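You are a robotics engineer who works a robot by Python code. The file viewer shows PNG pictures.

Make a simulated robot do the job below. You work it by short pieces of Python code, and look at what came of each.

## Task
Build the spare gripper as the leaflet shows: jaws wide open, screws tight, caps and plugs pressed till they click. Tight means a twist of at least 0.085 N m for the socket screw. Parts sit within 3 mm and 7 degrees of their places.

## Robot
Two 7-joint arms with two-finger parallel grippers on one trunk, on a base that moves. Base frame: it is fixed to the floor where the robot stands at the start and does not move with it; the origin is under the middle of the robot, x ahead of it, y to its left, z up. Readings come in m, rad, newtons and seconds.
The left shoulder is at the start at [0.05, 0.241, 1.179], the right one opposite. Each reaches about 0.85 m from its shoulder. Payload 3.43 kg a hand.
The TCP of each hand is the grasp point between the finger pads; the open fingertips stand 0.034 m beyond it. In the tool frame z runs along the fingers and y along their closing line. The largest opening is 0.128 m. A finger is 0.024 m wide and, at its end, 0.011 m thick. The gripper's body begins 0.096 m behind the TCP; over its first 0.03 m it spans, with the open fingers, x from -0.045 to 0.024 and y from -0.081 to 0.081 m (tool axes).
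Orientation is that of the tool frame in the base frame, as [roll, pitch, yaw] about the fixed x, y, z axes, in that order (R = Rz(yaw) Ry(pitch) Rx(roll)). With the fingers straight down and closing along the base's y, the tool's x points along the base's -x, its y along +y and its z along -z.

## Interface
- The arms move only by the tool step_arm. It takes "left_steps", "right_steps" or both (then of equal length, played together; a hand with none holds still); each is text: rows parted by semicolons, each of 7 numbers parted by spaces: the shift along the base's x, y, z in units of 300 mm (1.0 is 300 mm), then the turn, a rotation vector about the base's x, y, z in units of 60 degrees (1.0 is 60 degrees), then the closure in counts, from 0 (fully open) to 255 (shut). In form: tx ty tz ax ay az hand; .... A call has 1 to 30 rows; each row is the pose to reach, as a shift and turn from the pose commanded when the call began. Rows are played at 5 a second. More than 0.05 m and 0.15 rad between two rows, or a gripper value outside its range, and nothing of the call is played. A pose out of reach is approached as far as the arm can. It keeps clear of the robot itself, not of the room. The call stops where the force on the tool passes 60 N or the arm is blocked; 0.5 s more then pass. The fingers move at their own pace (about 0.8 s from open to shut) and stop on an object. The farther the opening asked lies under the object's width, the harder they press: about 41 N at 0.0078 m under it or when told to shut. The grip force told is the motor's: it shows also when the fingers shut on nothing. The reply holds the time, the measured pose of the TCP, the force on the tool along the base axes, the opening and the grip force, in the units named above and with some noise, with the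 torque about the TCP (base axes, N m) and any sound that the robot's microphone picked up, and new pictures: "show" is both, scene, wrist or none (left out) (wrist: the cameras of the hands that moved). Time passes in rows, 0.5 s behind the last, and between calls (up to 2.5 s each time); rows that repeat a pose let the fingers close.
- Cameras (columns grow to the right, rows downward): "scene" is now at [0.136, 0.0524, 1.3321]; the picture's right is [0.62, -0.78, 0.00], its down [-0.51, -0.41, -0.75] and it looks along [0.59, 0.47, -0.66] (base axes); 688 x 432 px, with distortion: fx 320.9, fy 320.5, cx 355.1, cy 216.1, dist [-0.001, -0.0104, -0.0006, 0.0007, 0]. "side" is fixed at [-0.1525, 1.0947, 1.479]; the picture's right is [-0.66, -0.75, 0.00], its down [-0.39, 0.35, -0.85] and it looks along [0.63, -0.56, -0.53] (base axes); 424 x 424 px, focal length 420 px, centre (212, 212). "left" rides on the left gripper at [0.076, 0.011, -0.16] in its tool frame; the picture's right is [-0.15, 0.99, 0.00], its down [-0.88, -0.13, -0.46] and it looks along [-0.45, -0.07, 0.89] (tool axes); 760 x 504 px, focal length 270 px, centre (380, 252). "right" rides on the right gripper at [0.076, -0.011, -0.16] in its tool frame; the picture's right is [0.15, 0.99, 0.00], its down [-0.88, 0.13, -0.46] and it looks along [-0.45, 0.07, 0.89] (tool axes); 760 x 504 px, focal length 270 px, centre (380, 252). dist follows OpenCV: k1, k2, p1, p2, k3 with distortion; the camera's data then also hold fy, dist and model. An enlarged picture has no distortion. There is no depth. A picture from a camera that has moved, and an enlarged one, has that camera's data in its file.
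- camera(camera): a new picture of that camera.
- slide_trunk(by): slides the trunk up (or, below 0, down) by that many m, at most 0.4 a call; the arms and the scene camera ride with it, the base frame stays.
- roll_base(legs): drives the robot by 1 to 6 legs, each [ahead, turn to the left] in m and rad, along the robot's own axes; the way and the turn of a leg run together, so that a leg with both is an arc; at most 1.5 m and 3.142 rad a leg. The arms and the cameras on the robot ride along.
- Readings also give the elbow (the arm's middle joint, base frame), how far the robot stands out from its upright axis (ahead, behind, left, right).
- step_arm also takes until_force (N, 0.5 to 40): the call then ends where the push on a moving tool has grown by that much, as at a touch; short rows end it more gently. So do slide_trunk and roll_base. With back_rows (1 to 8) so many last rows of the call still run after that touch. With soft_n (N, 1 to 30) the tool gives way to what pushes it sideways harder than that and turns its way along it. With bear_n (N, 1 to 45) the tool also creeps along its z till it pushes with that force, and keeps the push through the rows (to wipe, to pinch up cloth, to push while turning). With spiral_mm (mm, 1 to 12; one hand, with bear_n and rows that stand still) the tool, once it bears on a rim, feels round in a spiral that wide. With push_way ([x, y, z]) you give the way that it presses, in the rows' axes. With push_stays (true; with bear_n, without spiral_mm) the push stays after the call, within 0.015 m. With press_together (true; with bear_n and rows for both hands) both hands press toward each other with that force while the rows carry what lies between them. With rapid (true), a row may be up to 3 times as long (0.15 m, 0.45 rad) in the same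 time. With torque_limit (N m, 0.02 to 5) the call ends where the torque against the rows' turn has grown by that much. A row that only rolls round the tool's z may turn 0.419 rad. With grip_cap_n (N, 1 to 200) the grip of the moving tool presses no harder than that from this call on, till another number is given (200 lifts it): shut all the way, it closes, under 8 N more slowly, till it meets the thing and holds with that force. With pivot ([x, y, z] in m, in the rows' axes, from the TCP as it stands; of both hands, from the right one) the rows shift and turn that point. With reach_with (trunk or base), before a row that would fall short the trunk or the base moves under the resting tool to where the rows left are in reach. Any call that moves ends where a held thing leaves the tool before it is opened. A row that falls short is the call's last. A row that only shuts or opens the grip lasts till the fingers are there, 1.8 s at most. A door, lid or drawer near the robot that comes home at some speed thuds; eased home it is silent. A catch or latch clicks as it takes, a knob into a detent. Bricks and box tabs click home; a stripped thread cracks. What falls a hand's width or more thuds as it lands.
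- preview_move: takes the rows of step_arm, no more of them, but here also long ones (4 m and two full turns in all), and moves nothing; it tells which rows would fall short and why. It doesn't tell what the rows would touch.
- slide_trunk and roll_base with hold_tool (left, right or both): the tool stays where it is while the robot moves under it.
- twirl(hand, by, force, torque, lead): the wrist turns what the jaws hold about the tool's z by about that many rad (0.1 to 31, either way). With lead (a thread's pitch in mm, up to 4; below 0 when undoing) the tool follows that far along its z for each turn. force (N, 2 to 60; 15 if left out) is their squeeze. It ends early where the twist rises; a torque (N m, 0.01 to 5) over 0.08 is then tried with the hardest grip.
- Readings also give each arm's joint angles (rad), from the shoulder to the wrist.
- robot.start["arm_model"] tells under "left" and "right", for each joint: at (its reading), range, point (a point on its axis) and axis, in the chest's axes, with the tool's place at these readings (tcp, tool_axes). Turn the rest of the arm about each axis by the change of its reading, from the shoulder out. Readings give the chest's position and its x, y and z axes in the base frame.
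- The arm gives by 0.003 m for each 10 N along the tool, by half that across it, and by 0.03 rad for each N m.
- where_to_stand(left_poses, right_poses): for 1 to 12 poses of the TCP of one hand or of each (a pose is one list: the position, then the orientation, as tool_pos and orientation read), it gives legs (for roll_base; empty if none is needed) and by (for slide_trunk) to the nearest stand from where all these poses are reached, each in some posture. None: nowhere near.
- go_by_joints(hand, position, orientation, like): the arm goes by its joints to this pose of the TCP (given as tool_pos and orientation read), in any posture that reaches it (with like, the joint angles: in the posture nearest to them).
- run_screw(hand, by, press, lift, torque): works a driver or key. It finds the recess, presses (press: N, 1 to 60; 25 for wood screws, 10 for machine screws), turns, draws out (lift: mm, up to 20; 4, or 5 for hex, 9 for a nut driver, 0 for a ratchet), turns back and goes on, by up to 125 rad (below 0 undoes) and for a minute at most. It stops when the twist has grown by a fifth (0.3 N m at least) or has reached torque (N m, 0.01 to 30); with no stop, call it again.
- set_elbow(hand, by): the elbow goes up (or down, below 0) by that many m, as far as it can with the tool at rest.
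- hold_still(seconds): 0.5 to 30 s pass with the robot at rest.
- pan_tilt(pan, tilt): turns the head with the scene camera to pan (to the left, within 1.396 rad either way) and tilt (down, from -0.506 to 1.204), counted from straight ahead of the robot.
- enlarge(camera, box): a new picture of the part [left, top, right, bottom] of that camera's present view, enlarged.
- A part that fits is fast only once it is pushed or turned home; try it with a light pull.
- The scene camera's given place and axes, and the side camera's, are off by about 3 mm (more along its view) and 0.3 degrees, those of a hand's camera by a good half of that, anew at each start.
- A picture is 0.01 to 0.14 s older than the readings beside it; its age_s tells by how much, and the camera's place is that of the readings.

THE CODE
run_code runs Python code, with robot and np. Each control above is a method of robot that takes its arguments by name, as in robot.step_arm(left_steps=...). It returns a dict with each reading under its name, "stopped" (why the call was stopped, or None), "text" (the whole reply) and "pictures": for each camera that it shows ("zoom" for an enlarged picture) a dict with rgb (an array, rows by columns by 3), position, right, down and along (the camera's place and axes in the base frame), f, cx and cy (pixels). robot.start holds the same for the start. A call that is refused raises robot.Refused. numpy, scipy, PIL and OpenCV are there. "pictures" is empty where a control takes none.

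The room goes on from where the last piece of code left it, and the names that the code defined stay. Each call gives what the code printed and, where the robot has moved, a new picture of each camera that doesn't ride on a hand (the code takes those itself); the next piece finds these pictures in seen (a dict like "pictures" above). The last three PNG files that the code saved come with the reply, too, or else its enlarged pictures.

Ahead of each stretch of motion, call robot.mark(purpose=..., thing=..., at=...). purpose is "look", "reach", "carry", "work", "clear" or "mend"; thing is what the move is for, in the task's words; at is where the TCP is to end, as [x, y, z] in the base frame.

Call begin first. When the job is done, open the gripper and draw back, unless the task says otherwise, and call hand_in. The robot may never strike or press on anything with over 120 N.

Request:
begin()

```text
The code runs in /workdir/runs/start0.
t: 0.0
left_tool_pos: [0.242, 0.2847, 1.206]
left_orientation: [-3.139, 0.0, -3.141]
left_force: [-0.8, 0.1, -0.9]
left_torque: [0.0, 0.03, 0.01]
left_width: 0.128
left_grip_force: 0.0
left_joint angles: [0.223, 2.232, 0.529, 2.136, -0.595, 1.738, -2.372]
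left_elbow: [0.0241, 0.4802, 1.3741]
right_tool_pos: [0.2996, 0.0575, 1.1932]
right_orientation: [3.142, 0.0, -3.141]
right_force: [-0.8, 0.1, -0.2]
right_torque: [-0.02, 0.01, 0.02]
right_width: 0.128
right_grip_force: 0.1
right_joint angles: [2.1, 0.023, -1.285, 1.557, -1.026, 1.836, -1.456]
right_elbow: [0.3115, -0.2308, 1.3405]
trunk travel left (down, up): [-0.35, 0.051]
robot x, y, heading: [0.0018, -0.0041, -0.0]
stands out: [0.379, 0.28, 0.554, 0.297]
chest position: [-0.0005, -0.0004, 1.1781]
chest axes: [[1.0, 0.0, 0.0], [0.0, 1.0, 0.0], [0.0, 0.0, 1.0]]
head pan, tilt: [0.672, 0.717]
at 0 s; pictures: scene, side
```

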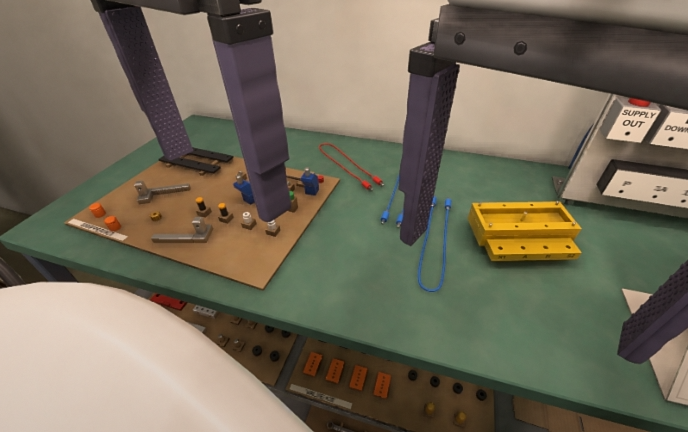

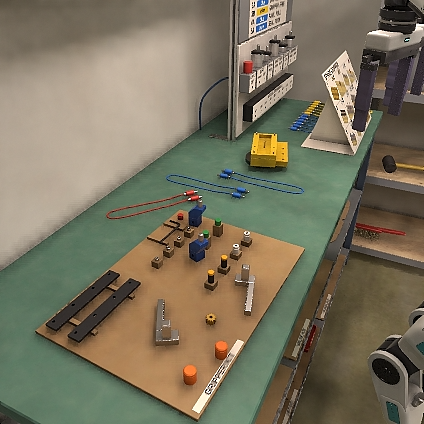

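```python
import json
print(robot.start.keys())
print(robot.start['text'] if 'text' in robot.start else '')
print(robot.start['arm_model'])
from PIL import Image
def save(p,name):
    Image.fromarray(np.asarray(p['rgb']).astype(np.uint8)).save(name)
for c in ['left','right']:
    r=robot.camera(camera=c)
    print(r['pictures'].keys(), r['text'])
    p=list(r['pictures'].values())[0]
    save(p,c+'.png')
    print({k:v for k,v in p.items() if k!='rgb'})
r=robot.enlarge(camera='side',box=[290,40,400,160])
save(r['pictures']['zoom'],'z.png')
```

```text
dict_keys(['stopped', 'text', 't', 'left_tool_pos', 'left_orientation', 'left_force', 'left_torque', 'left_width', 'left_grip_force', 'left_joint angles', 'left_elbow', 'right_tool_pos', 'right_orientation', 'right_force', 'right_torque', 'right_width', 'right_grip_force', 'right_joint angles', 'right_elbow', 'trunk travel left (down, up)', 'robot x, y, heading', 'stands out', 'chest position', 'chest axes', 'head pan, tilt', 'pictures', 'arm_model'])
t: 0.0
left_tool_pos: [0.242, 0.2847, 1.206]
left_orientation: [-3.139, 0.0, -3.141]
left_force: [-0.8, 0.1, -0.9]
left_torque: [0.0, 0.03, 0.01]
left_width: 0.128
left_grip_force: 0.0
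left_joint angles: [0.223, 2.232, 0.529, 2.136, -0.595, 1.738, -2.372]
left_elbow: [0.0241, 0.4802, 1.3741]
right_tool_pos: [0.2996, 0.0575, 1.1932]
right_orientation: [3.142, 0.0, -3.141]
right_force: [-0.8, 0.1, -0.2]
right_torque: [-0.02, 0.01, 0.02]
right_width: 0.128
right_grip_force: 0.1
right_joint angles: [2.1, 0.023, -1.285, 1.557, -1.026, 1.836, -1.456]
right_elbow: [0.3115, -0.2308, 1.3405]
trunk travel left (down, up): [-0.35, 0.051]
robot x, y, heading: [0.0018, -0.0041, -0.0]
stands out: [0.379, 0.28, 0.554, 0.297]
chest position: [-0.0005, -0.0004, 1.1781]
chest axes: [[1.0, 0.0, 0.0], [0.0, 1.0, 0.0], [0.0, 0.0, 1.0]]
head pan, tilt: [0.672, 0.717]
{'left': {'at': [0.2234, 2.2314, 0.52901, 2.13698, -0.59446, 1.73765, -2.37225], 'range': [[-1.15192, 2.96706], [-0.40143, 2.56563], [-2.56563, 2.56563], [0.03491, 2.51327], [-2.86234, 2.86234], [-2.00713, 2.00713], [-3.00197, 3.00197]], 'point': [[0.05, 0.1767, 0.0], [0.05, 0.2411, 0.0], [0.0374, 0.3146, 0.0556], [0.0229, 0.4797, 0.1971], [0.0968, 0.424, 0.2296], [0.2414, 0.2843, 0.2639], [0.2414, 0.2841, 0.2089]], 'axis': [[0.0, -1.0, 0.0], [0.9752, 0.0, 0.2215], [0.1359, -0.7896, -0.5984], [0.6431, 0.5298, -0.553], [-0.7089, 0.6849, -0.1683], [0.695, 0.719, -0.0012], [-0.0008, 0.0024, 1.0]], 'slides': [False, False, False, False, False, False, False], 'tcp': [0.2416, 0.2837, 0.0279], 'tool_axes': [[-1.0, -0.001, -0.0008], [-0.001, 1.0, -0.0024], [0.0008, -0.0024, -1.0]]}, 'right': {'at': [2.09928, 0.02321, -1.28491, 1.55614, -1.02556, 1.83591, -1.4563], 'range': [[-1.15192, 2.96706], [-0.40143, 2.56563], [-2.56563, 2.56563], [0.03491, 2.51327], [-2.86234, 2.86234], [-2.00713, 2.00713], [-3.00197, 3.00197]], 'point': [[0.05, -0.1768, 0.0], [0.05, -0.2412, 0.0], [0.1303, -0.2433, 0.0469], [0.3152, -0.2292, 0.1614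], [0.3219, -0.1379, 0.1965], [0.2994, 0.0577, 0.25], [0.2994, 0.0577, 0.195]], 'axis': [[0.0, -1.0, 0.0], [0.5042, 0.0, -0.8636], [0.8633, -0.0232, 0.5041], [-0.4894, -0.2819, 0.8252], [-0.1103, 0.9587, 0.2621], [-0.9934, -0.1144, 0.0002], [-0.0002, 0.0, -1.0]], 'slides': [False, False, False, False, False, False, False], 'tcp': [0.2993, 0.0577, 0.014], 'tool_axes': [[-1.0, -0.0001, 0.0002], [-0.0001, 1.0, 0.0], [-0.0002, 0.0, -1.0]]}}
dict_keys(['left']) taken
{'position': array([0.165 , 0.2957, 1.3682]), 'right': array([ 0.1456,  0.9894, -0.0029]), 'down': array([ 0.8796, -0.128 ,  0.4582]), 'along': array([ 0.453 , -0.0692, -0.8888]), 'f': 269.8, 'cx': 380.0, 'cy': 252.0, 'age_s': 0.029}
dict_keys(['right']) taken
{'position': array([0.2237, 0.0471, 1.353 ]), 'right': array([-1.467e-01,  9.892e-01, -3.000e-04]), 'down': array([0.8809, 0.1308, 0.4548]), 'along': array([ 0.45  ,  0.0665, -0.8906]), 'f': 269.8, 'cx': 380.0, 'cy': 252.0, 'age_s': 0.027}
at 0 s; pictures: left.png, right.png, z.png
```

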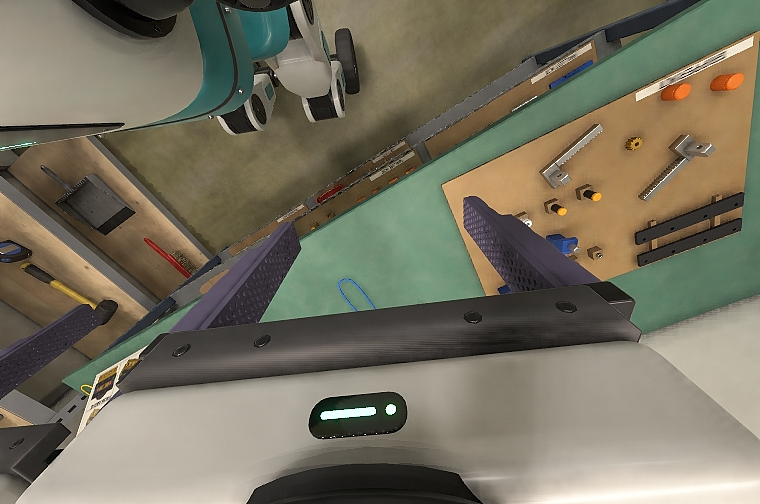

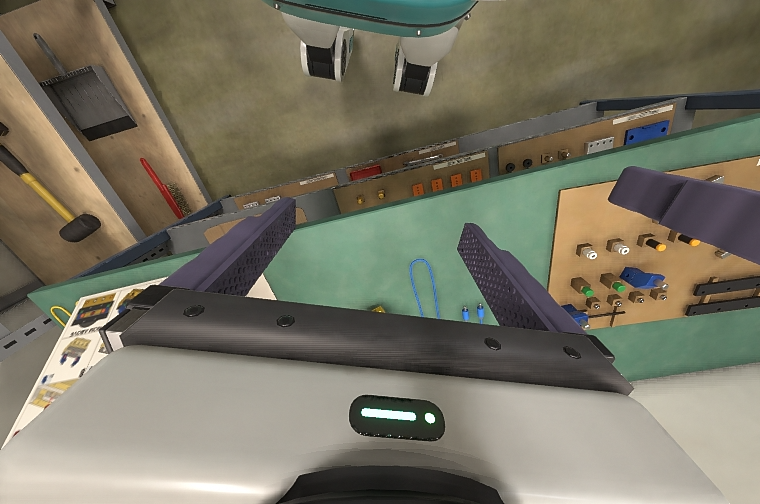

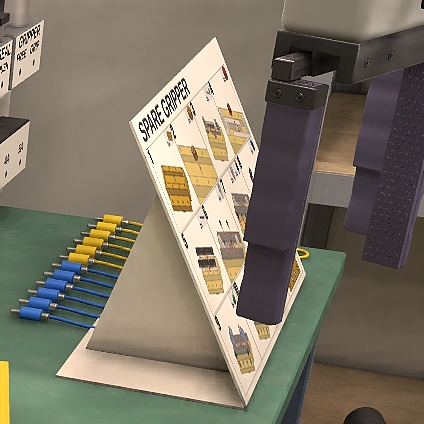

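```python
import pickle, cv2
PICS={}
def zoom(cam,box,name):
    r=robot.enlarge(camera=cam,box=[int(b) for b in box])
    p=r['pictures']['zoom']; PICS[name]=p; save(p,name+'.png'); return p
def shot(cam,name):
    r=robot.camera(camera=cam); p=r['pictures'][cam]; PICS[name]=p; save(p,name+'.png'); return p
for c in ['scene','side']:
    PICS[c+'0']=robot.start['pictures'][c]
    print({k:v for k,v in PICS[c+'0'].items() if k!='rgb'})
p=zoom('side',[130,190,280,340],'s_kit1'); print(p['rgb'].shape,{k:v for k,v in p.items() if k!='rgb'})
p=zoom('side',[235,120,305,190],'s_body')
p=zoom('scene',[455,185,595,273],'h_body');print(p['rgb'].shape,{k:v for k,v in p.items() if k!='rgb'})
```

```text
{'position': array([0.136 , 0.0524, 1.3321]), 'right': array([ 0.6221, -0.7829,  0.    ]), 'down': array([-0.5149, -0.4092, -0.7533]), 'along': array([ 0.5897,  0.4686, -0.6577]), 'f': 320.9, 'cx': 355.1, 'cy': 216.1, 'fy': 320.5, 'dist': array([-0.001 , -0.0104, -0.0006,  0.0007,  0.    ]), 'model': 'radial', 'age_s': 0.028}
{'position': array([-0.1525,  1.0947,  1.479 ]), 'right': array([-0.6649, -0.7469,  0.    ]), 'down': array([-0.3946,  0.3512, -0.8491]), 'along': array([ 0.6342, -0.5645, -0.5283]), 'f': 420.2, 'cx': 212.0, 'cy': 212.0, 'age_s': 0.036}
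(424, 424, 3) {'position': array([-0.1525,  1.0947,  1.479 ]), 'right': array([-0.6649, -0.7469,  0.    ]), 'down': array([-0.3946,  0.3512, -0.8491]), 'along': array([ 0.6342, -0.5645, -0.5283]), 'f': 1187.9, 'cx': 231.8, 'cy': 62.2, 'age_s': 0.036}
(433, 688, 3) {'position': array([0.136 , 0.0524, 1.3321]), 'right': array([ 0.6221, -0.7829,  0.    ]), 'down': array([-0.5149, -0.4092, -0.7533]), 'along': array([ 0.5897,  0.4686, -0.6577]), 'f': 1568.5, 'cx': -488.1, 'cy': 152.5, 'age_s': 0.028}
at 0 s; pictures: s_kit1.png, s_body.png, h_body.png
```

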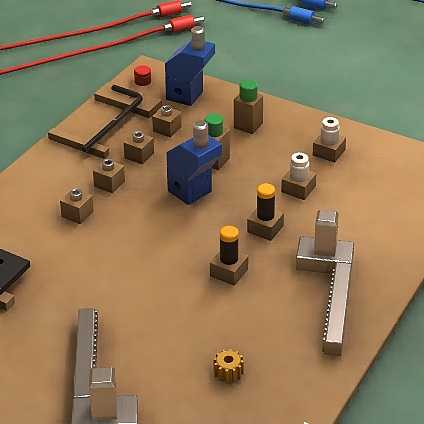

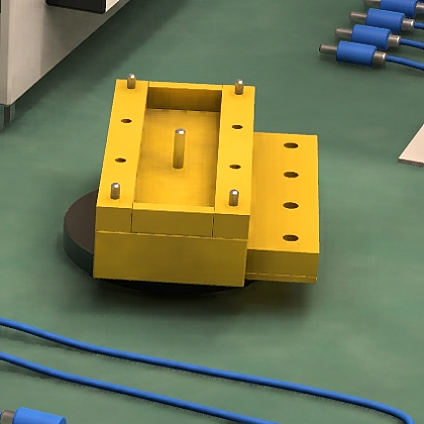

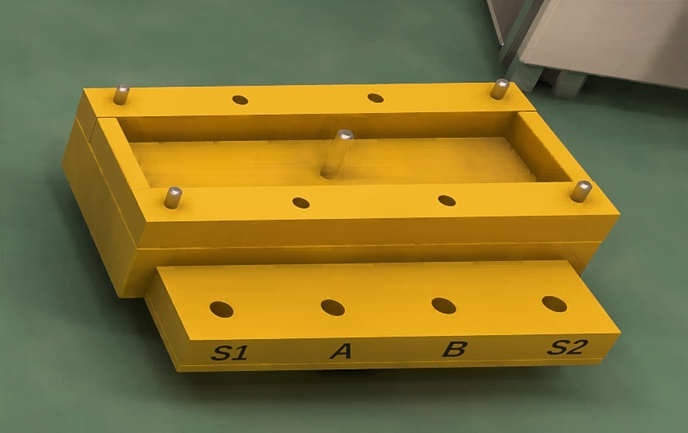

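```python
p=zoom('scene',[60,135,350,300],'h_kit0')
robot.mark(purpose='look',thing='leaflet',at=[0.2996,0.0575,1.1932])
r=robot.pan_tilt(pan=-0.35,tilt=0.70)
print(r['text'])
```

```text
t: 1.7
left_tool_pos: [0.242, 0.2847, 1.206]
left_orientation: [-3.139, 0.0, -3.141]
left_force: [0.1, 1.2, -0.4]
left_torque: [0.0, 0.02, -0.01]
left_width: 0.128
left_grip_force: 0.0
left_joint angles: [0.223, 2.232, 0.529, 2.136, -0.595, 1.738, -2.372]
left_elbow: [0.0241, 0.4802, 1.3741]
right_tool_pos: [0.2996, 0.0575, 1.1932]
right_orientation: [3.142, 0.0, -3.141]
right_force: [-0.3, -0.6, 0.4]
right_torque: [-0.02, 0.02, 0.04]
right_width: 0.128
right_grip_force: 0.0
right_joint angles: [2.1, 0.023, -1.285, 1.557, -1.026, 1.836, -1.456]
right_elbow: [0.3115, -0.2308, 1.3405]
trunk travel left (down, up): [-0.35, 0.051]
robot x, y, heading: [0.0018, -0.0041, -0.0]
stands out: [0.379, 0.28, 0.554, 0.297]
chest position: [-0.0005, -0.0004, 1.1782]
chest axes: [[1.0, 0.0, 0.0], [0.0, 1.0, 0.0], [0.0, 0.0, 1.0]]
head pan, tilt: [-0.349, 0.702]
at 2 s; pictures: scene, side, h_kit0.png
```

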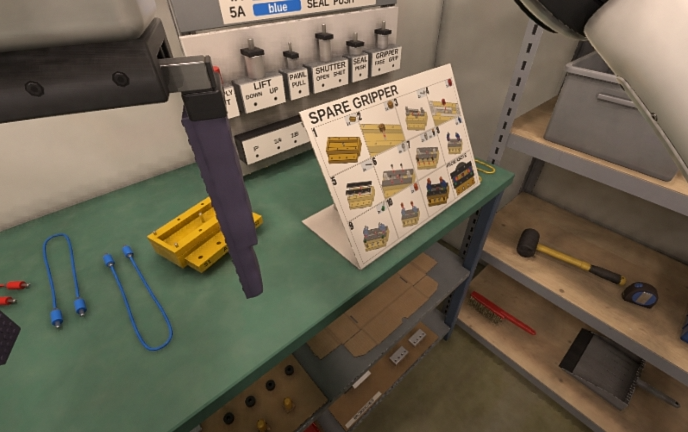

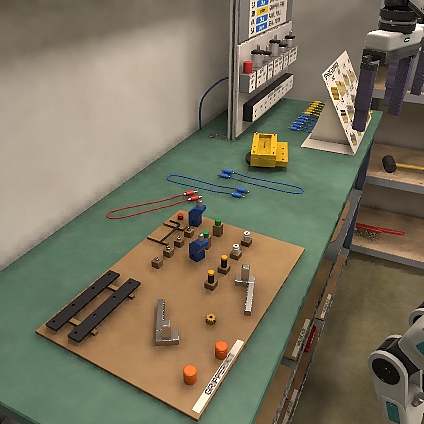

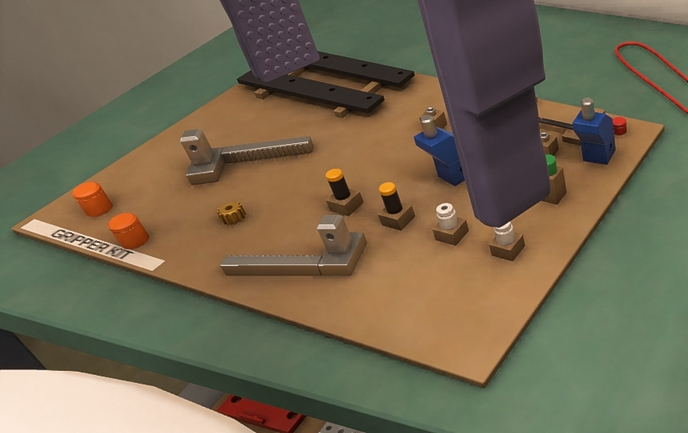

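```python
PICS['scene1']=seen['scene']
def proj(p,X):
    X=np.atleast_2d(X)-p['position']
    z=X@p['along']; x=X@p['right']/z; y=X@p['down']/z
    if 'dist' in p and p['dist'] is not None:
        k1,k2,p1,p2,k3=p['dist']; r2=x*x+y*y; s=1+k1*r2+k2*r2**2+k3*r2**3
        x,y=x*s+2*p1*x*y+p2*(r2+2*x*x), y*s+p1*(r2+2*y*y)+2*p2*x*y
    return np.stack([p['cx']+p['f']*x,p['cy']+p.get('fy',p['f'])*y],-1).squeeze()
def ray(p,u,v):
    x=(u-p['cx'])/p['f']; y=(v-p['cy'])/p.get('fy',p['f'])
    if 'dist' in p and p['dist'] is not None:
        x,y=cv2.undistortPoints(np.array([[[x,y]]],float),np.eye(3),np.array(p['dist'],float))[0,0]
    d=p['along']+x*p['right']+y*p['down']; return d/np.linalg.norm(d)
def atz(p,u,v,z):
    d=ray(p,u,v); return p['position']+d*(z-p['position'][2])/d[2]
def tri(*obs):
    A=np.zeros((3,3));b=np.zeros(3);L=[]
    for p,u,v in obs:
        if isinstance(p,str): p=PICS[p]
        d=ray(p,u,v); M=np.eye(3)-np.outer(d,d); A+=M; b+=M@p['position']; L.append((M,p['position']))
    X=np.linalg.solve(A,b)
    return X,[round(float(np.linalg.norm(M@(X-o)))*1000,1) for M,o in L]
p=zoom('scene',[290,55,495,275],'leaf'); print(p['rgb'].shape)
p=zoom('scene',[305,100,415,170],'leafA'); print(p['rgb'].shape)
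p=zoom('scene',[375,70,485,140],'leafB'); print(p['rgb'].shape)
```

```text
(433, 688, 3)
(433, 688, 3)
(433, 688, 3)
at 2 s; pictures: leaf.png, leafA.png, leafB.png
```

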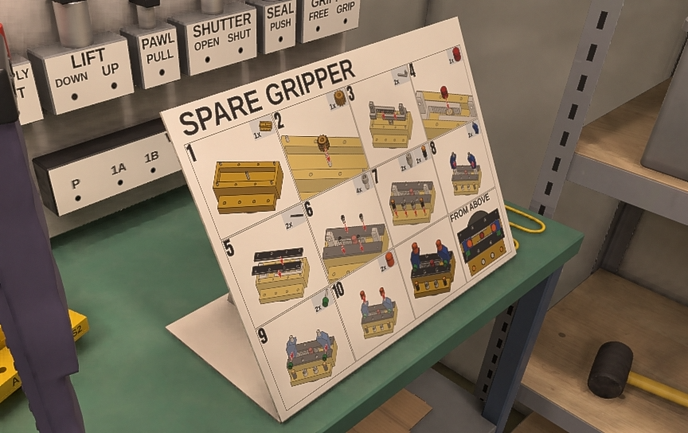

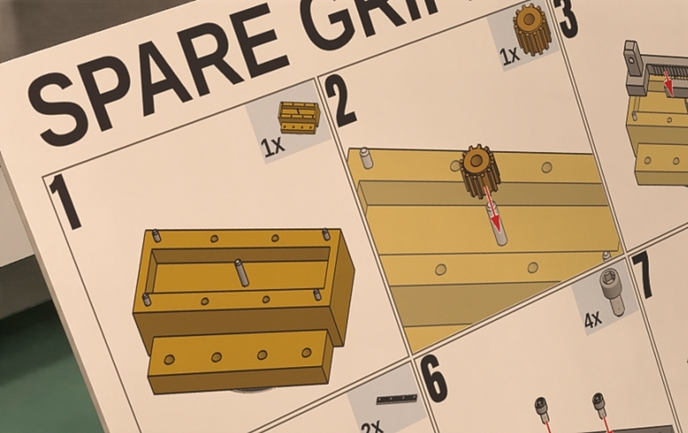

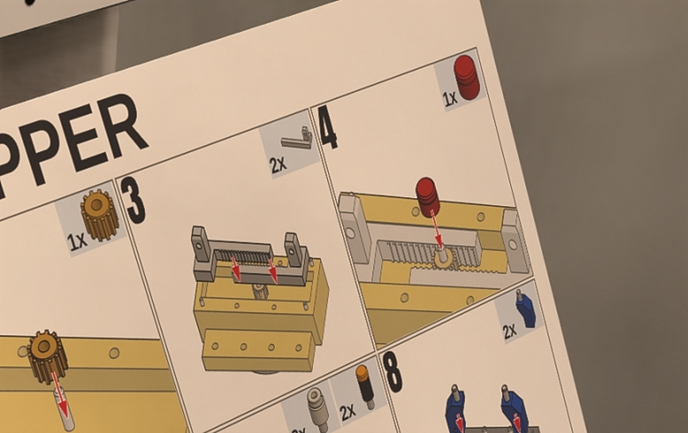

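```python
pl=PICS['leaf']
def h(u,v): return np.array([(u-pl['cx'])/pl['f'],(v-pl['cy'])/pl['f']])
src=np.array([h(160,111),h(458,17),h(516,252),h(281,421)],np.float32)
W,H=2400,2000
dst=np.array([[0,0],[W,0],[W,H],[0,H]],np.float32)
Hm=cv2.getPerspectiveTransform(dst,src)
def panel(x0,y0,x1,y1,scale=1.2):
    c=cv2.perspectiveTransform(np.array([[[x0,y0],[x1,y0],[x1,y1],[x0,y1]]],np.float32),Hm)[0]
    s=PICS['scene1']
    uv=np.stack([c[:,0]*s['f']+s['cx'],c[:,1]*s['f']+s['cy']],1)
    b=[uv[:,0].min()-2,uv[:,1].min()-2,uv[:,0].max()+2,uv[:,1].max()+2]
    p=robot.enlarge(camera='scene',box=[int(v) for v in b])['pictures']['zoom']
    K=np.array([[p['f'],0,p['cx']],[0,p['f'],p['cy']],[0,0,1]])
    T=np.array([[1/scale,0,x0],[0,1/scale,y0],[0,0,1]])
    return cv2.warpPerspective(p['rgb'],K@Hm@T,(int((x1-x0)*scale),int((y1-y0)*scale)),flags=cv2.INTER_CUBIC|cv2.WARP_INVERSE_MAP)
xs=np.linspace(40,2360,5); ys=np.linspace(260,1960,4)
pan={}
for j in range(3):
    for i in range(4):
        pan[j*4+i+1]=panel(xs[i],ys[j],xs[i]+580,ys[j]+566)
for k,ids in enumerate([(1,2,3,4),(5,6,7,8),(9,10,11,12)]):
    im=np.vstack([np.hstack([pan[ids[0]],pan[ids[1]]]),np.hstack([pan[ids[2]],pan[ids[3]]])])
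    Image.fromarray(im).save(f'pan{k}.png')
```

```text
at 2 s; pictures: pan0.png, pan1.png, pan2.png
```

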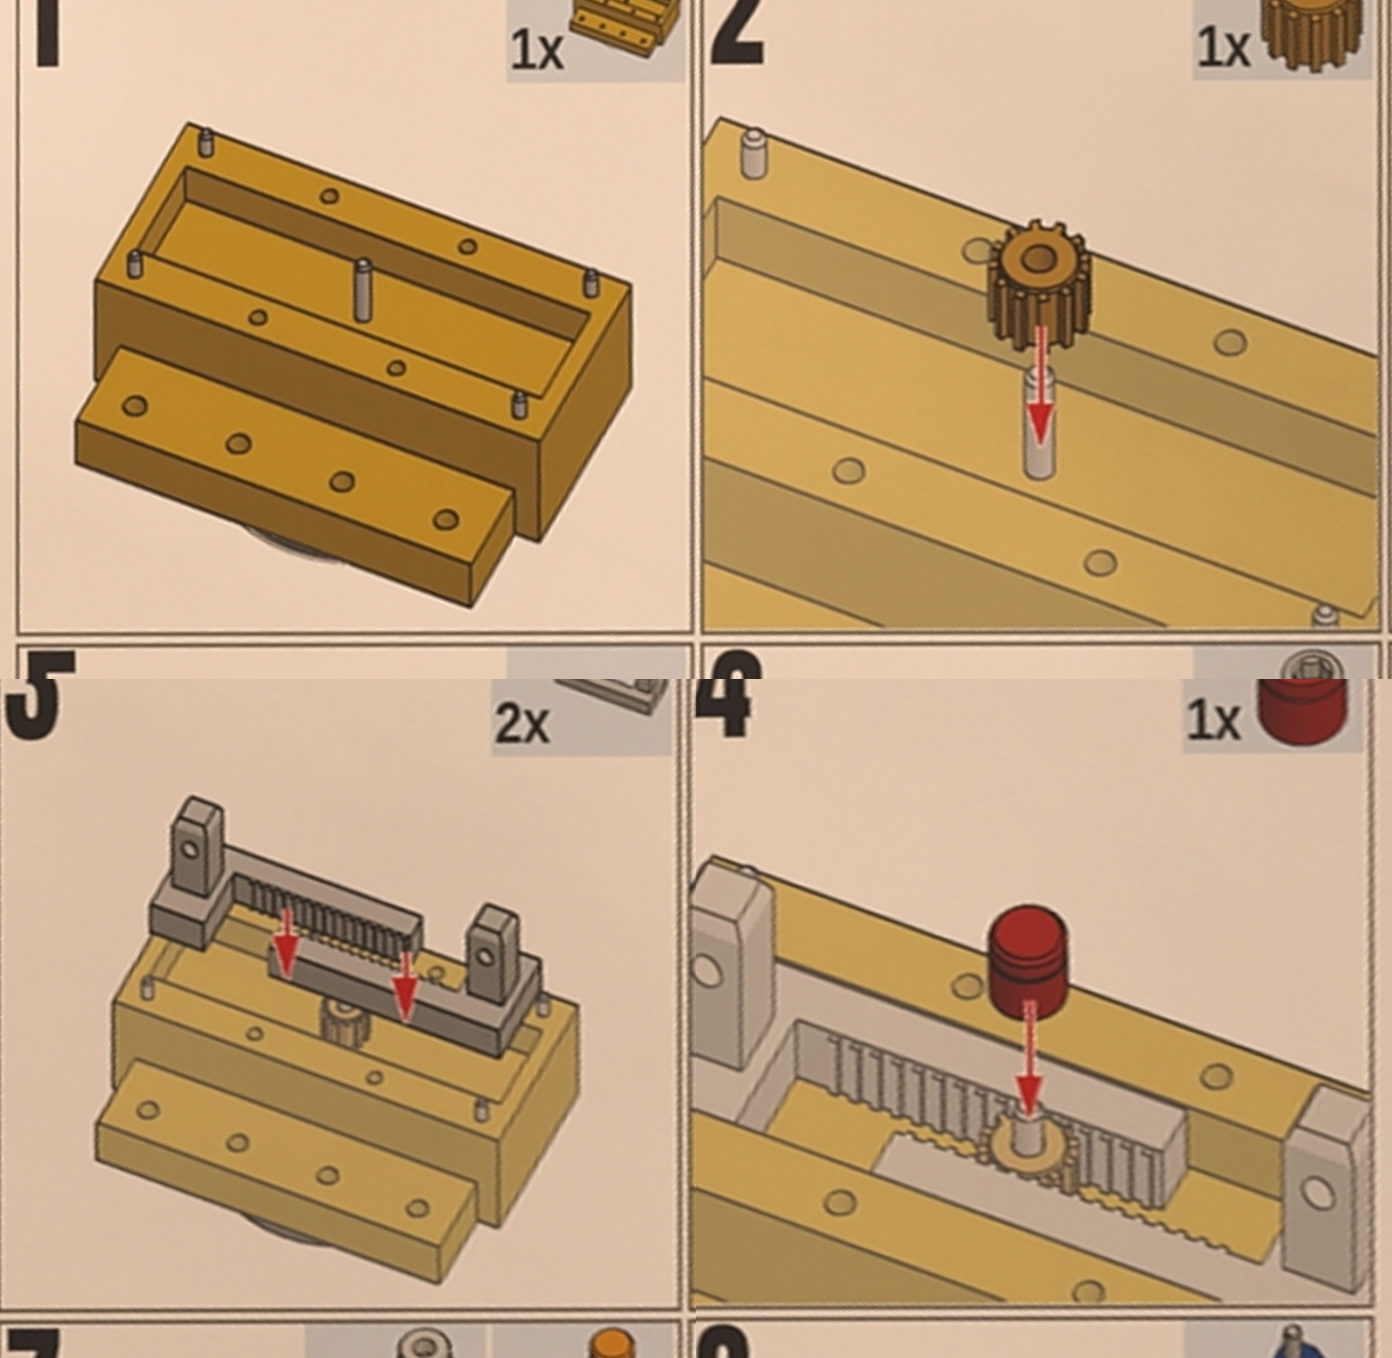

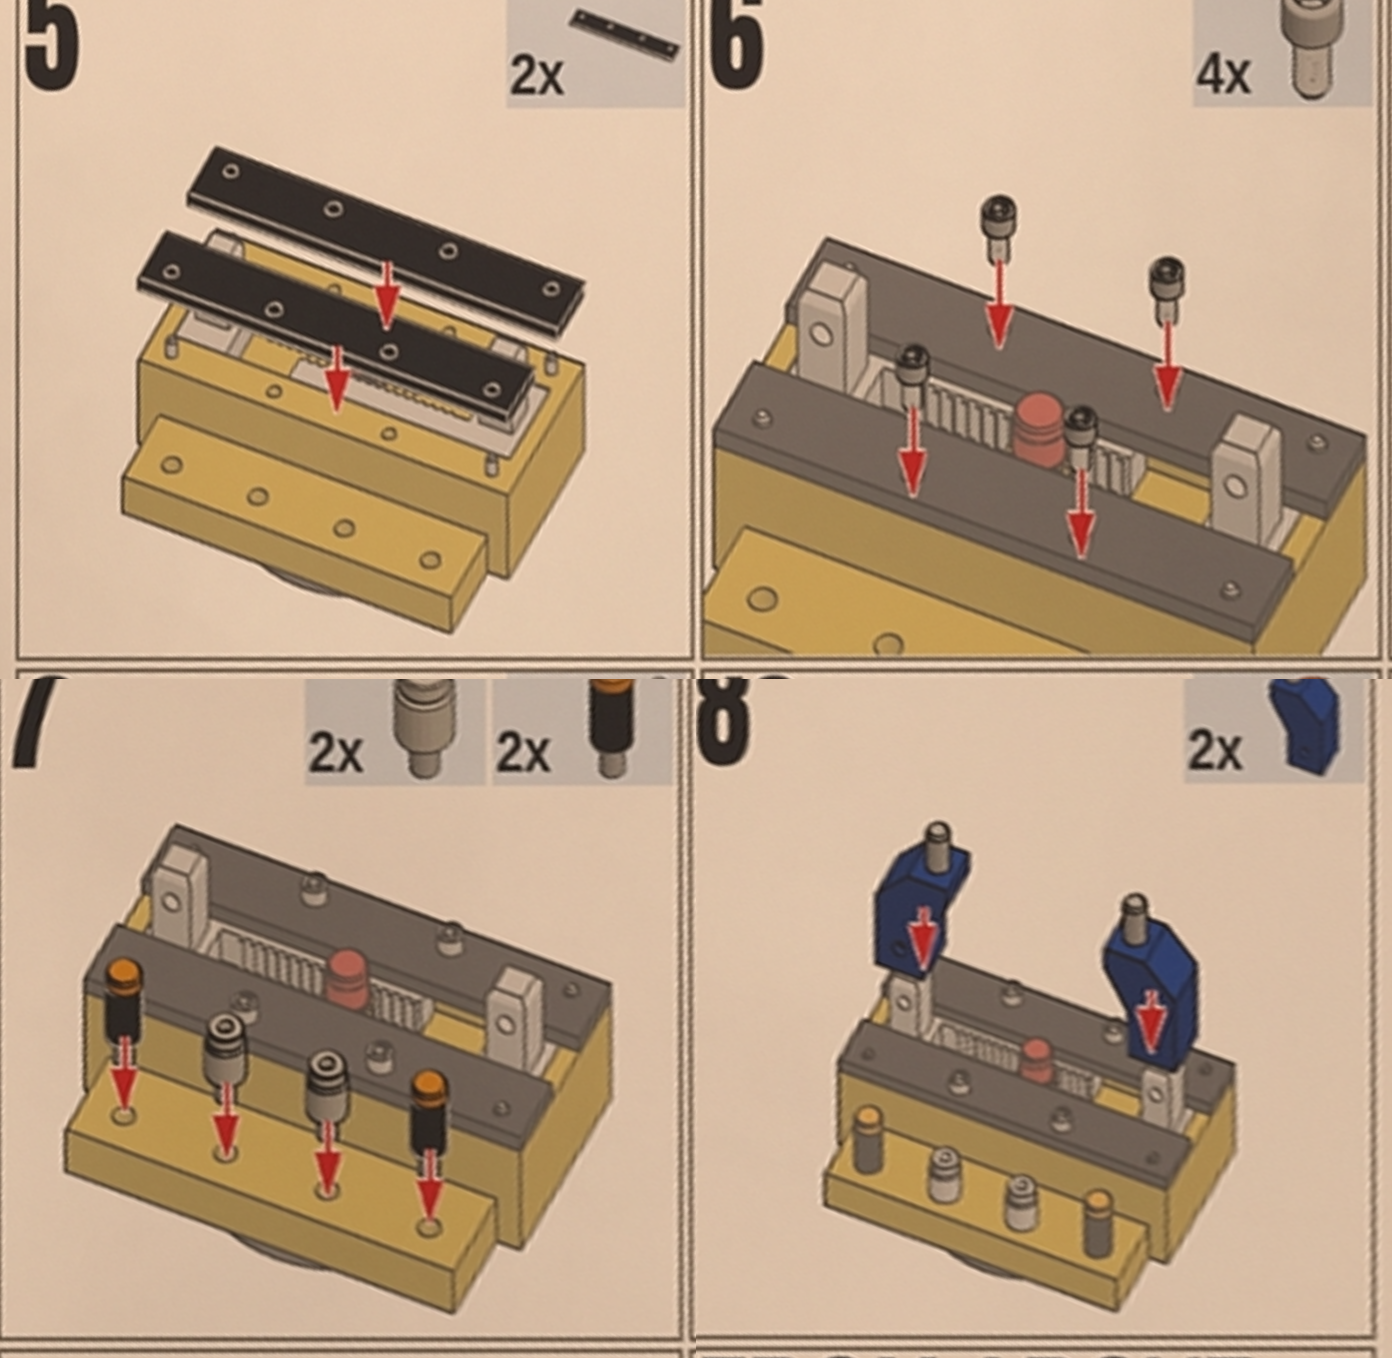

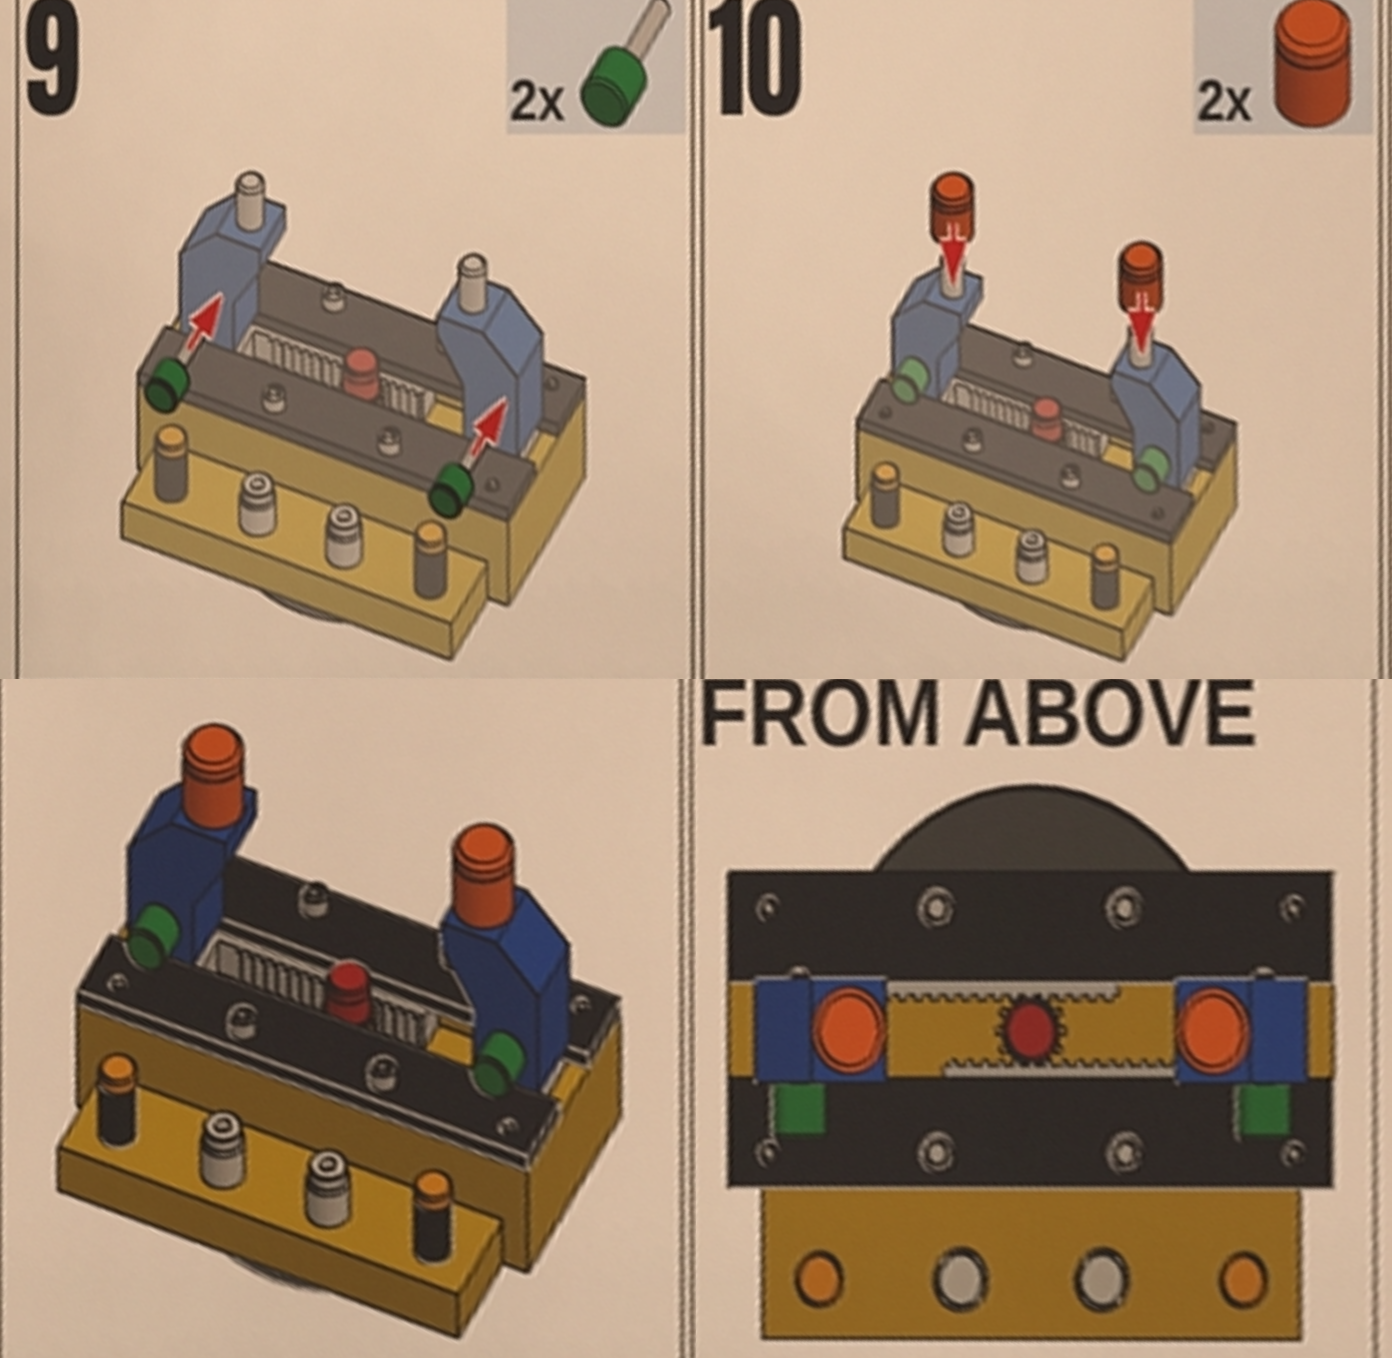

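```python
np.set_printoptions(precision=4,suppress=True,linewidth=150)
F={'dBL':((122,89),(115,186)),'dBR':((501,83),(131,76)),'dFL':((174,191),(234,193)),'dFR':((584,185),(240,82)),'pin':((344,134),(180,131)),
'hBL':((240,100),(120,160)),'hBR':((375,98),(126,121)),'hFL':((301,203),(235,167)),'hFR':((447,201),(237,127)),
'S1':((221,309),(290,238)),'A':((333,308),(290,206)),'B':((444,306),(291,175)),'S2':((554,304),(291,145)),
'cBL':((83,88),(96,203)),'cFL':((146,222),(251,213)),'cFR':((620,214),(256,86))}
B0={}
for k,(a,b) in F.items():
    X,e=tri(('h_body',*a),('s_body',*b)); B0[k]=X; print(k,X,e)
d=B0['S2']-B0['S1']; print(np.degrees(np.arctan2(d[1],d[0])),np.linalg.norm(d))
d=B0['dFR']-B0['dFL']; print(np.degrees(np.arctan2(d[1],d[0])),np.linalg.norm(d))
d=B0['dBL']-B0['dFL']; print(np.degrees(np.arctan2(d[1],d[0])),np.linalg.norm(d))
for n,a,b in [('pinion',(231,208),(228,359)),('sens1',(334,174),(229,232)),('sens2',(388,188),(266,189)),('fit1',(446,207),(299,157)),('blue2',(587,101),(198,30)),('red',(619,121),(142,70))]:
    print(n,*tri(('h_kit0',*a),('s_kit1',*b)))
zoom('side',[140,205,210,275],'s_k1');zoom('side',[185,215,255,285],'s_k2');zoom('side',[30,255,150,375],'s_k3')
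```

```text
dBL [0.6843 0.1683 0.9334] [3.7, 3.7]
dBR [0.7856 0.0481 0.9335] [4.3, 4.3]
dFL [0.6363 0.1286 0.9338] [3.6, 3.6]
dFR [0.7376 0.0078 0.9336] [4.1, 4.1]
pin [0.7108 0.0885 0.9341] [3.9, 3.9]
hBL [0.7169 0.1294 0.9266] [3.8, 3.8]
hBR [0.7532 0.0862 0.9264] [3.9, 3.9]
hFL [0.669  0.0895 0.9266] [3.8, 3.8]
hFR [0.7055 0.0461 0.9264] [4.0, 4.0]
S1 [0.6217 0.0962 0.903 ] [3.8, 3.8]
A [0.6493 0.0635 0.9024] [4.0, 4.0]
B [0.6761 0.031  0.9027] [4.0, 4.0]
S2 [ 0.7032 -0.0013  0.9029] [4.3, 4.3]
cBL [0.6833 0.183  0.9278] [4.3, 4.3]
cFL [0.6209 0.1317 0.928 ] [4.1, 4.1]
cFR [ 0.7377 -0.0071  0.9273] [4.1, 4.1]
-50.08473014848777 0.12712013267241043
-50.00866711390026 0.15766183715109575
39.59559514256893 0.062292380899926246
pinion [0.2784 0.7133 0.8832] [1.5, 1.5]
sens1 [0.3516 0.6471 0.9108] [2.0, 2.0]
sens2 [0.3707 0.5918 0.9105] [2.3, 2.3]
fit1 [0.39   0.5373 0.904 ] [1.9, 1.9]
blue2 [0.5449 0.5127 0.9455] [2.1, 2.1]
red [0.6038 0.5323 0.8836] [2.5, 2.5]
at 2 s; pictures: s_k1.png, s_k2.png, s_k3.png
```

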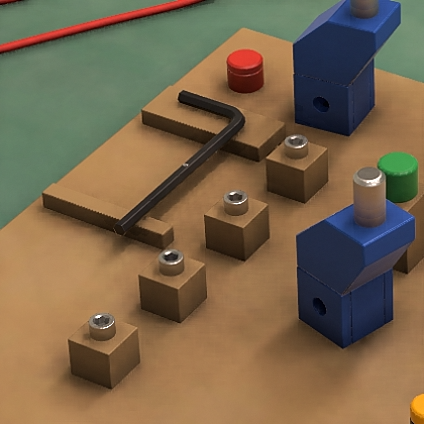

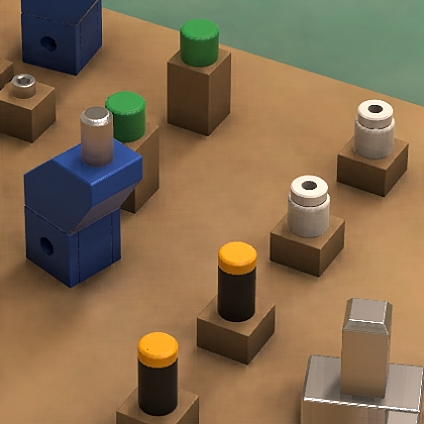

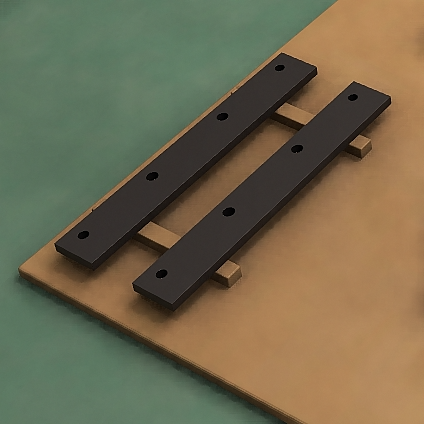

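```python
def topview(p,z,x0,x1,y0,y1,res):
    xs=np.arange(x1,x0,-res); ys=np.arange(y1,y0,-res)
    X,Y=np.meshgrid(xs,ys,indexing='ij')
    P=np.stack([X.ravel(),Y.ravel(),np.full(X.size,z)],1)
    uv=proj(p,P).astype(np.float32)
    uv[((P-p['position'])@p['along'])<0.02]=-1
    uv=uv.reshape(X.shape+(2,))
    return cv2.remap(p['rgb'],uv[...,0],uv[...,1],cv2.INTER_CUBIC)
def grid(im,x1,y1,res,step=0.1):
    im=im.copy()
    for x in np.arange(-1,2,step):
        r=int(round((x1-x)/res))
        if 0<=r<im.shape[0]: cv2.line(im,(0,r),(im.shape[1],r),(255,255,255),1); cv2.putText(im,f'{x:.2f}',(2,r-2),0,0.45,(255,255,0),1)
    for y in np.arange(-1,2,step):
        c=int(round((y1-y)/res))
        if 0<=c<im.shape[1]: cv2.line(im,(c,0),(c,im.shape[0]),(255,255,255),1); cv2.putText(im,f'{y:.2f}',(c+2,12),0,0.45,(255,255,0),1)
    return im
res=0.0012
Image.fromarray(grid(topview(PICS['side0'],0.87,0,1.1,-0.6,1.1,res),1.1,1.1,res)).save('tv1.png')
Image.fromarray(grid(topview(PICS['scene0'],0.87,0,1.1,-0.6,1.1,res),1.1,1.1,res)).save('tv2.png')
print(atz(PICS['scene0'],0,240,0.865),atz(PICS['scene0'],660,430,0.865),atz(PICS['scene1'],200,405,0.865),atz(PICS['scene1'],513,174,0.865))
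```

```text
[0.0362 0.9153 0.865 ] [ 0.4713 -0.1748  0.865 ] [0.3739 0.1101 0.865 ] [ 0.6909 -0.6768  0.865 ]
at 2 s; pictures: tv1.png, tv2.png
```

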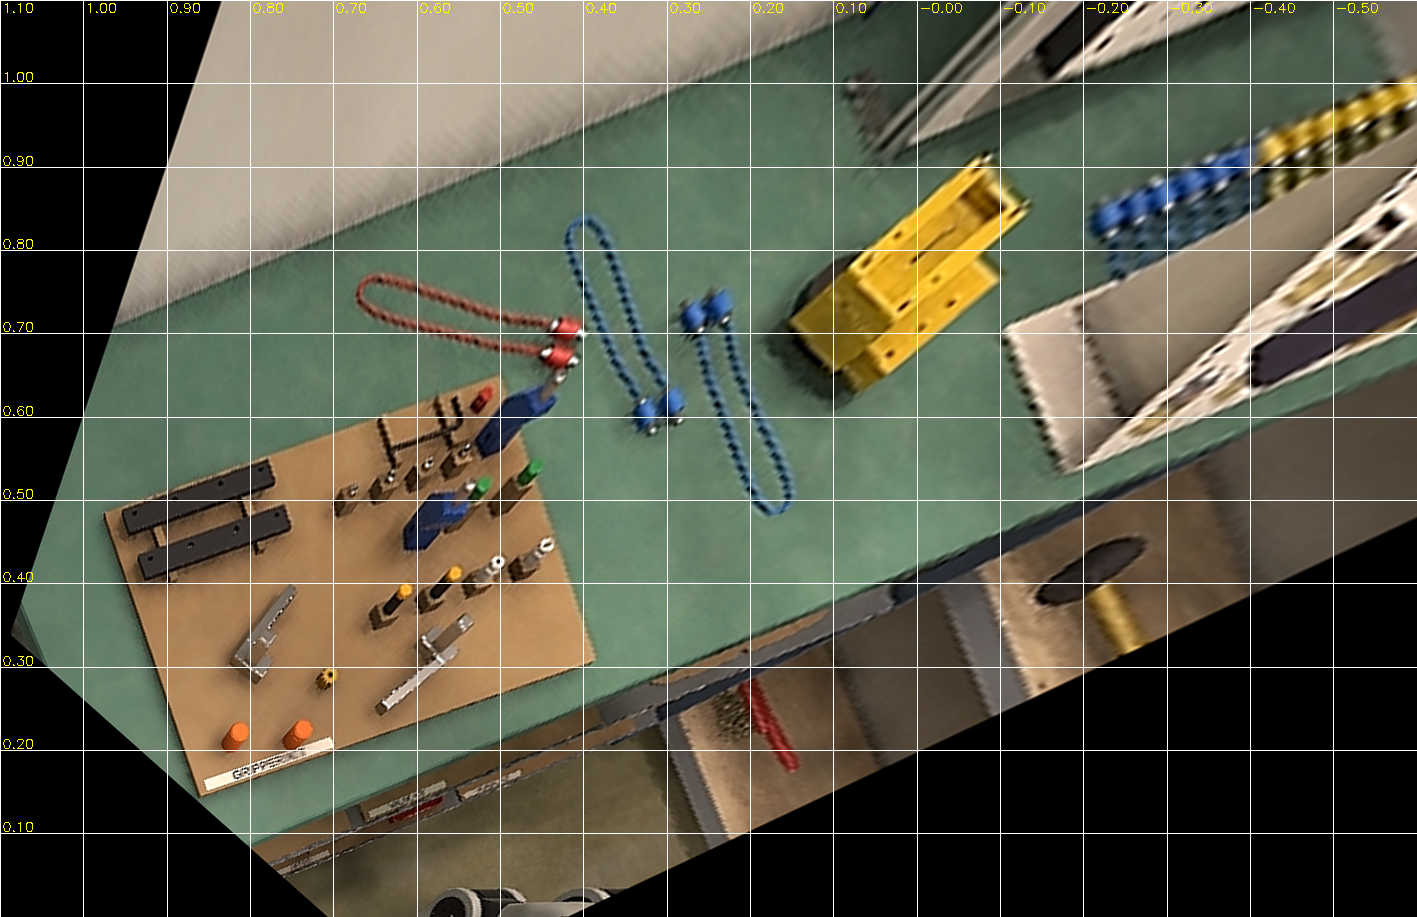

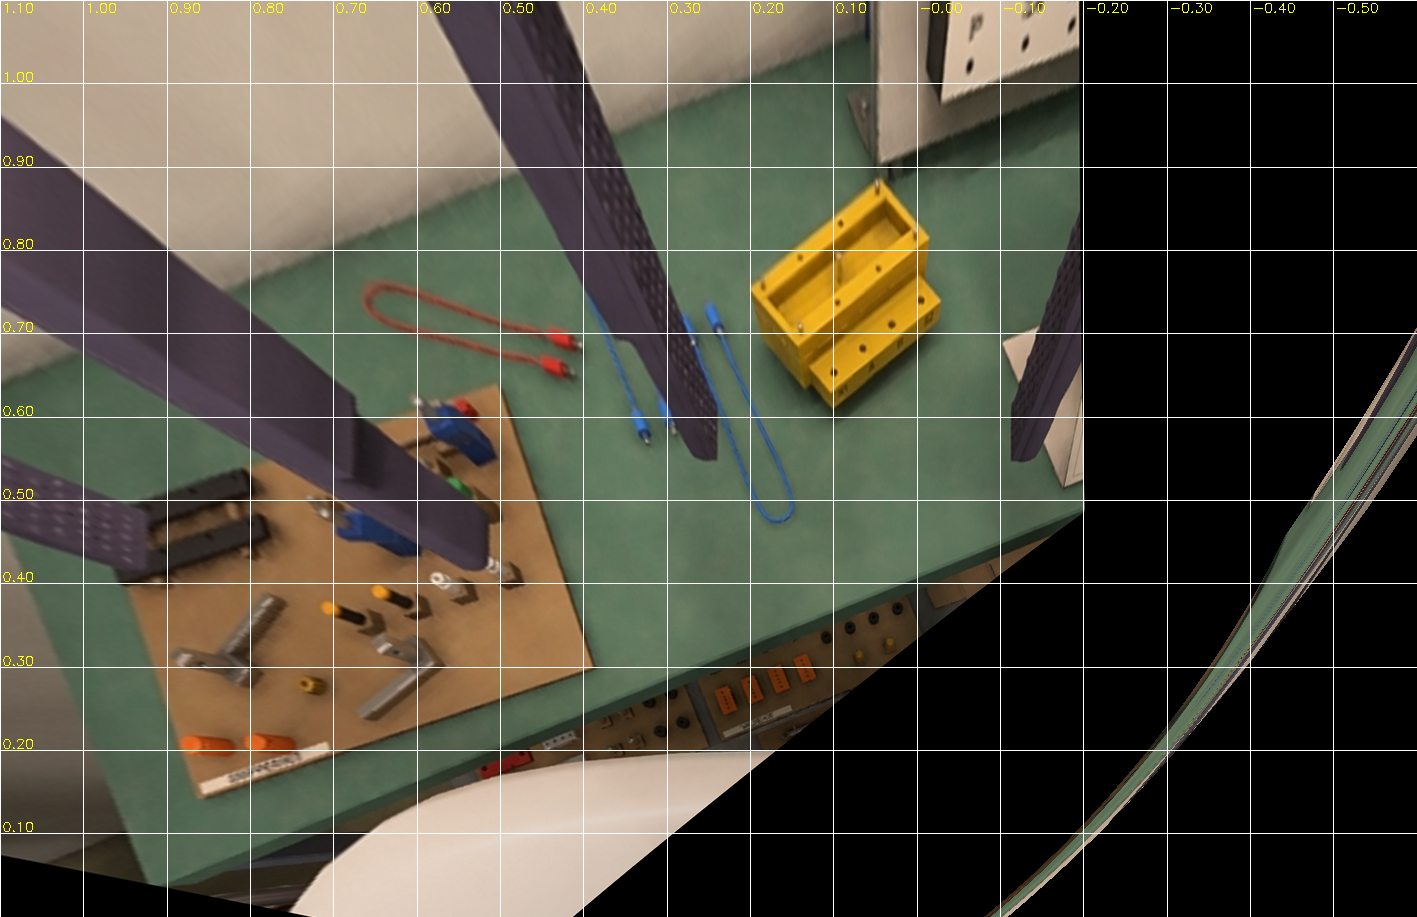

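```python
from scipy.spatial.transform import Rotation as Rot
from scipy.optimize import least_squares
pr=shot('right','right0'); pl_=shot('left','left0')
for u,v in [(322,78),(415,94),(300,70),(432,92)]: print('R',atz(pr,u,v,0.05))
for u,v in [(325,120),(240,133),(352,90),(345,30)]: print('L',atz(pl_,u,v,0.05))
for u,v in [(380,37),(440,33)]: print('torso',atz(pr,u,v,0.5),atz(pr,u,v,0.8))
AM=robot.start['arm_model']
def fk(hand,q,full=False):
    m=AM[hand]; R=np.eye(3); t=np.zeros(3); pts=[];axs=[]
    for i in range(7):
        a=np.array(m['axis'][i]); a=a/np.linalg.norm(a); p=np.array(m['point'][i])
        pts.append(R@p+t); axs.append(R@a)
        Ri=Rot.from_rotvec(a*(q[i]-m['at'][i])).as_matrix()
        t=R@(p-Ri@p)+t; R=R@Ri
    P=R@np.array(m['tcp'])+t; Rt=R@np.array(m['tool_axes']).T
    return (P,Rt,np.array(pts),np.array(axs)) if full else (P,Rt)
m=AM['left']; P=np.array(m['point'])
print(np.linalg.norm(P[3]-P[1]),np.linalg.norm(P[5]-P[3]),np.linalg.norm(np.array(m['tcp'])-P[5]))
for q4 in [0.035,0.3,0.6,0.9,1.2,2.5]:
    q=list(m['at']); q[3]=q4; _,_,pts,_=fk('left',q,True); print(q4,np.linalg.norm(pts[5]-pts[1]))
def Rdown(psi_deg):
    return Rot.from_euler('z',psi_deg,degrees=True).as_matrix()@np.diag([-1.,1,-1])
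def pose6(p,R): return [float(v) for v in p]+[float(v) for v in Rot.from_matrix(R).as_euler('xyz')]
kit=[pose6([0.278,0.713,0.91],Rdown(40)),pose6([0.5,0.86,0.91],Rdown(110)),pose6([0.21,0.82,0.92],Rdown(60)),pose6([0.6,0.53,0.91],Rdown(30))]
bod=[pose6([0.71,0.088,0.95],Rdown(40)),pose6([0.755,0.035,1.03],Rdown(40)),pose6([0.703,0,0.94],Rdown(40))]
print(robot.where_to_stand(left_poses=kit)['text'])
print(robot.where_to_stand(left_poses=bod)['text'])
print(robot.where_to_stand(left_poses=kit+bod)['text'])
print(robot.where_to_stand(left_poses=[kit[3]]+bod)['text'])
print(robot.where_to_stand(left_poses=kit,right_poses=bod)['text'])
```

```text
R [ 0.1283 -0.2066  0.05  ]
R [0.128  0.1803 0.05  ]
R [ 0.114  -0.2958  0.05  ]
R [0.1105 0.2488 0.05  ]
L [0.1567 0.0489 0.05  ]
L [ 0.1523 -0.341   0.05  ]
L [0.0627 0.1881 0.05  ]
L [-0.1367  0.1996  0.05  ]
torso [0.0521 0.0214 0.5   ] [0.1124 0.0304 0.8   ]
torso [0.0221 0.1692 0.5   ] [0.093  0.1263 0.8   ]
0.310665060796994 0.3006420629253332 0.23600084745610556
0.035 0.6106036772796104
0.3 0.6091257558002003
0.6 0.5945783757536396
0.9 0.5666820863429421
1.2 0.5260640158408982
2.5 0.23049443951606466
legs: [[0.0, -1.571], [-0.225, 0.0], [0.0, 1.309]]
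by: 0.0
legs: [[0.0, -0.785], [0.2121, 0.0], [0.0, 0.524]]
by: 0.0
legs: None
by: None
legs: [[0.0, 0.785], [0.1061, 0.0], [0.0, -1.833]]
by: 0.0
legs: None
by: None
at 2 s; pictures: scene, side, right0.png, left0.png
```

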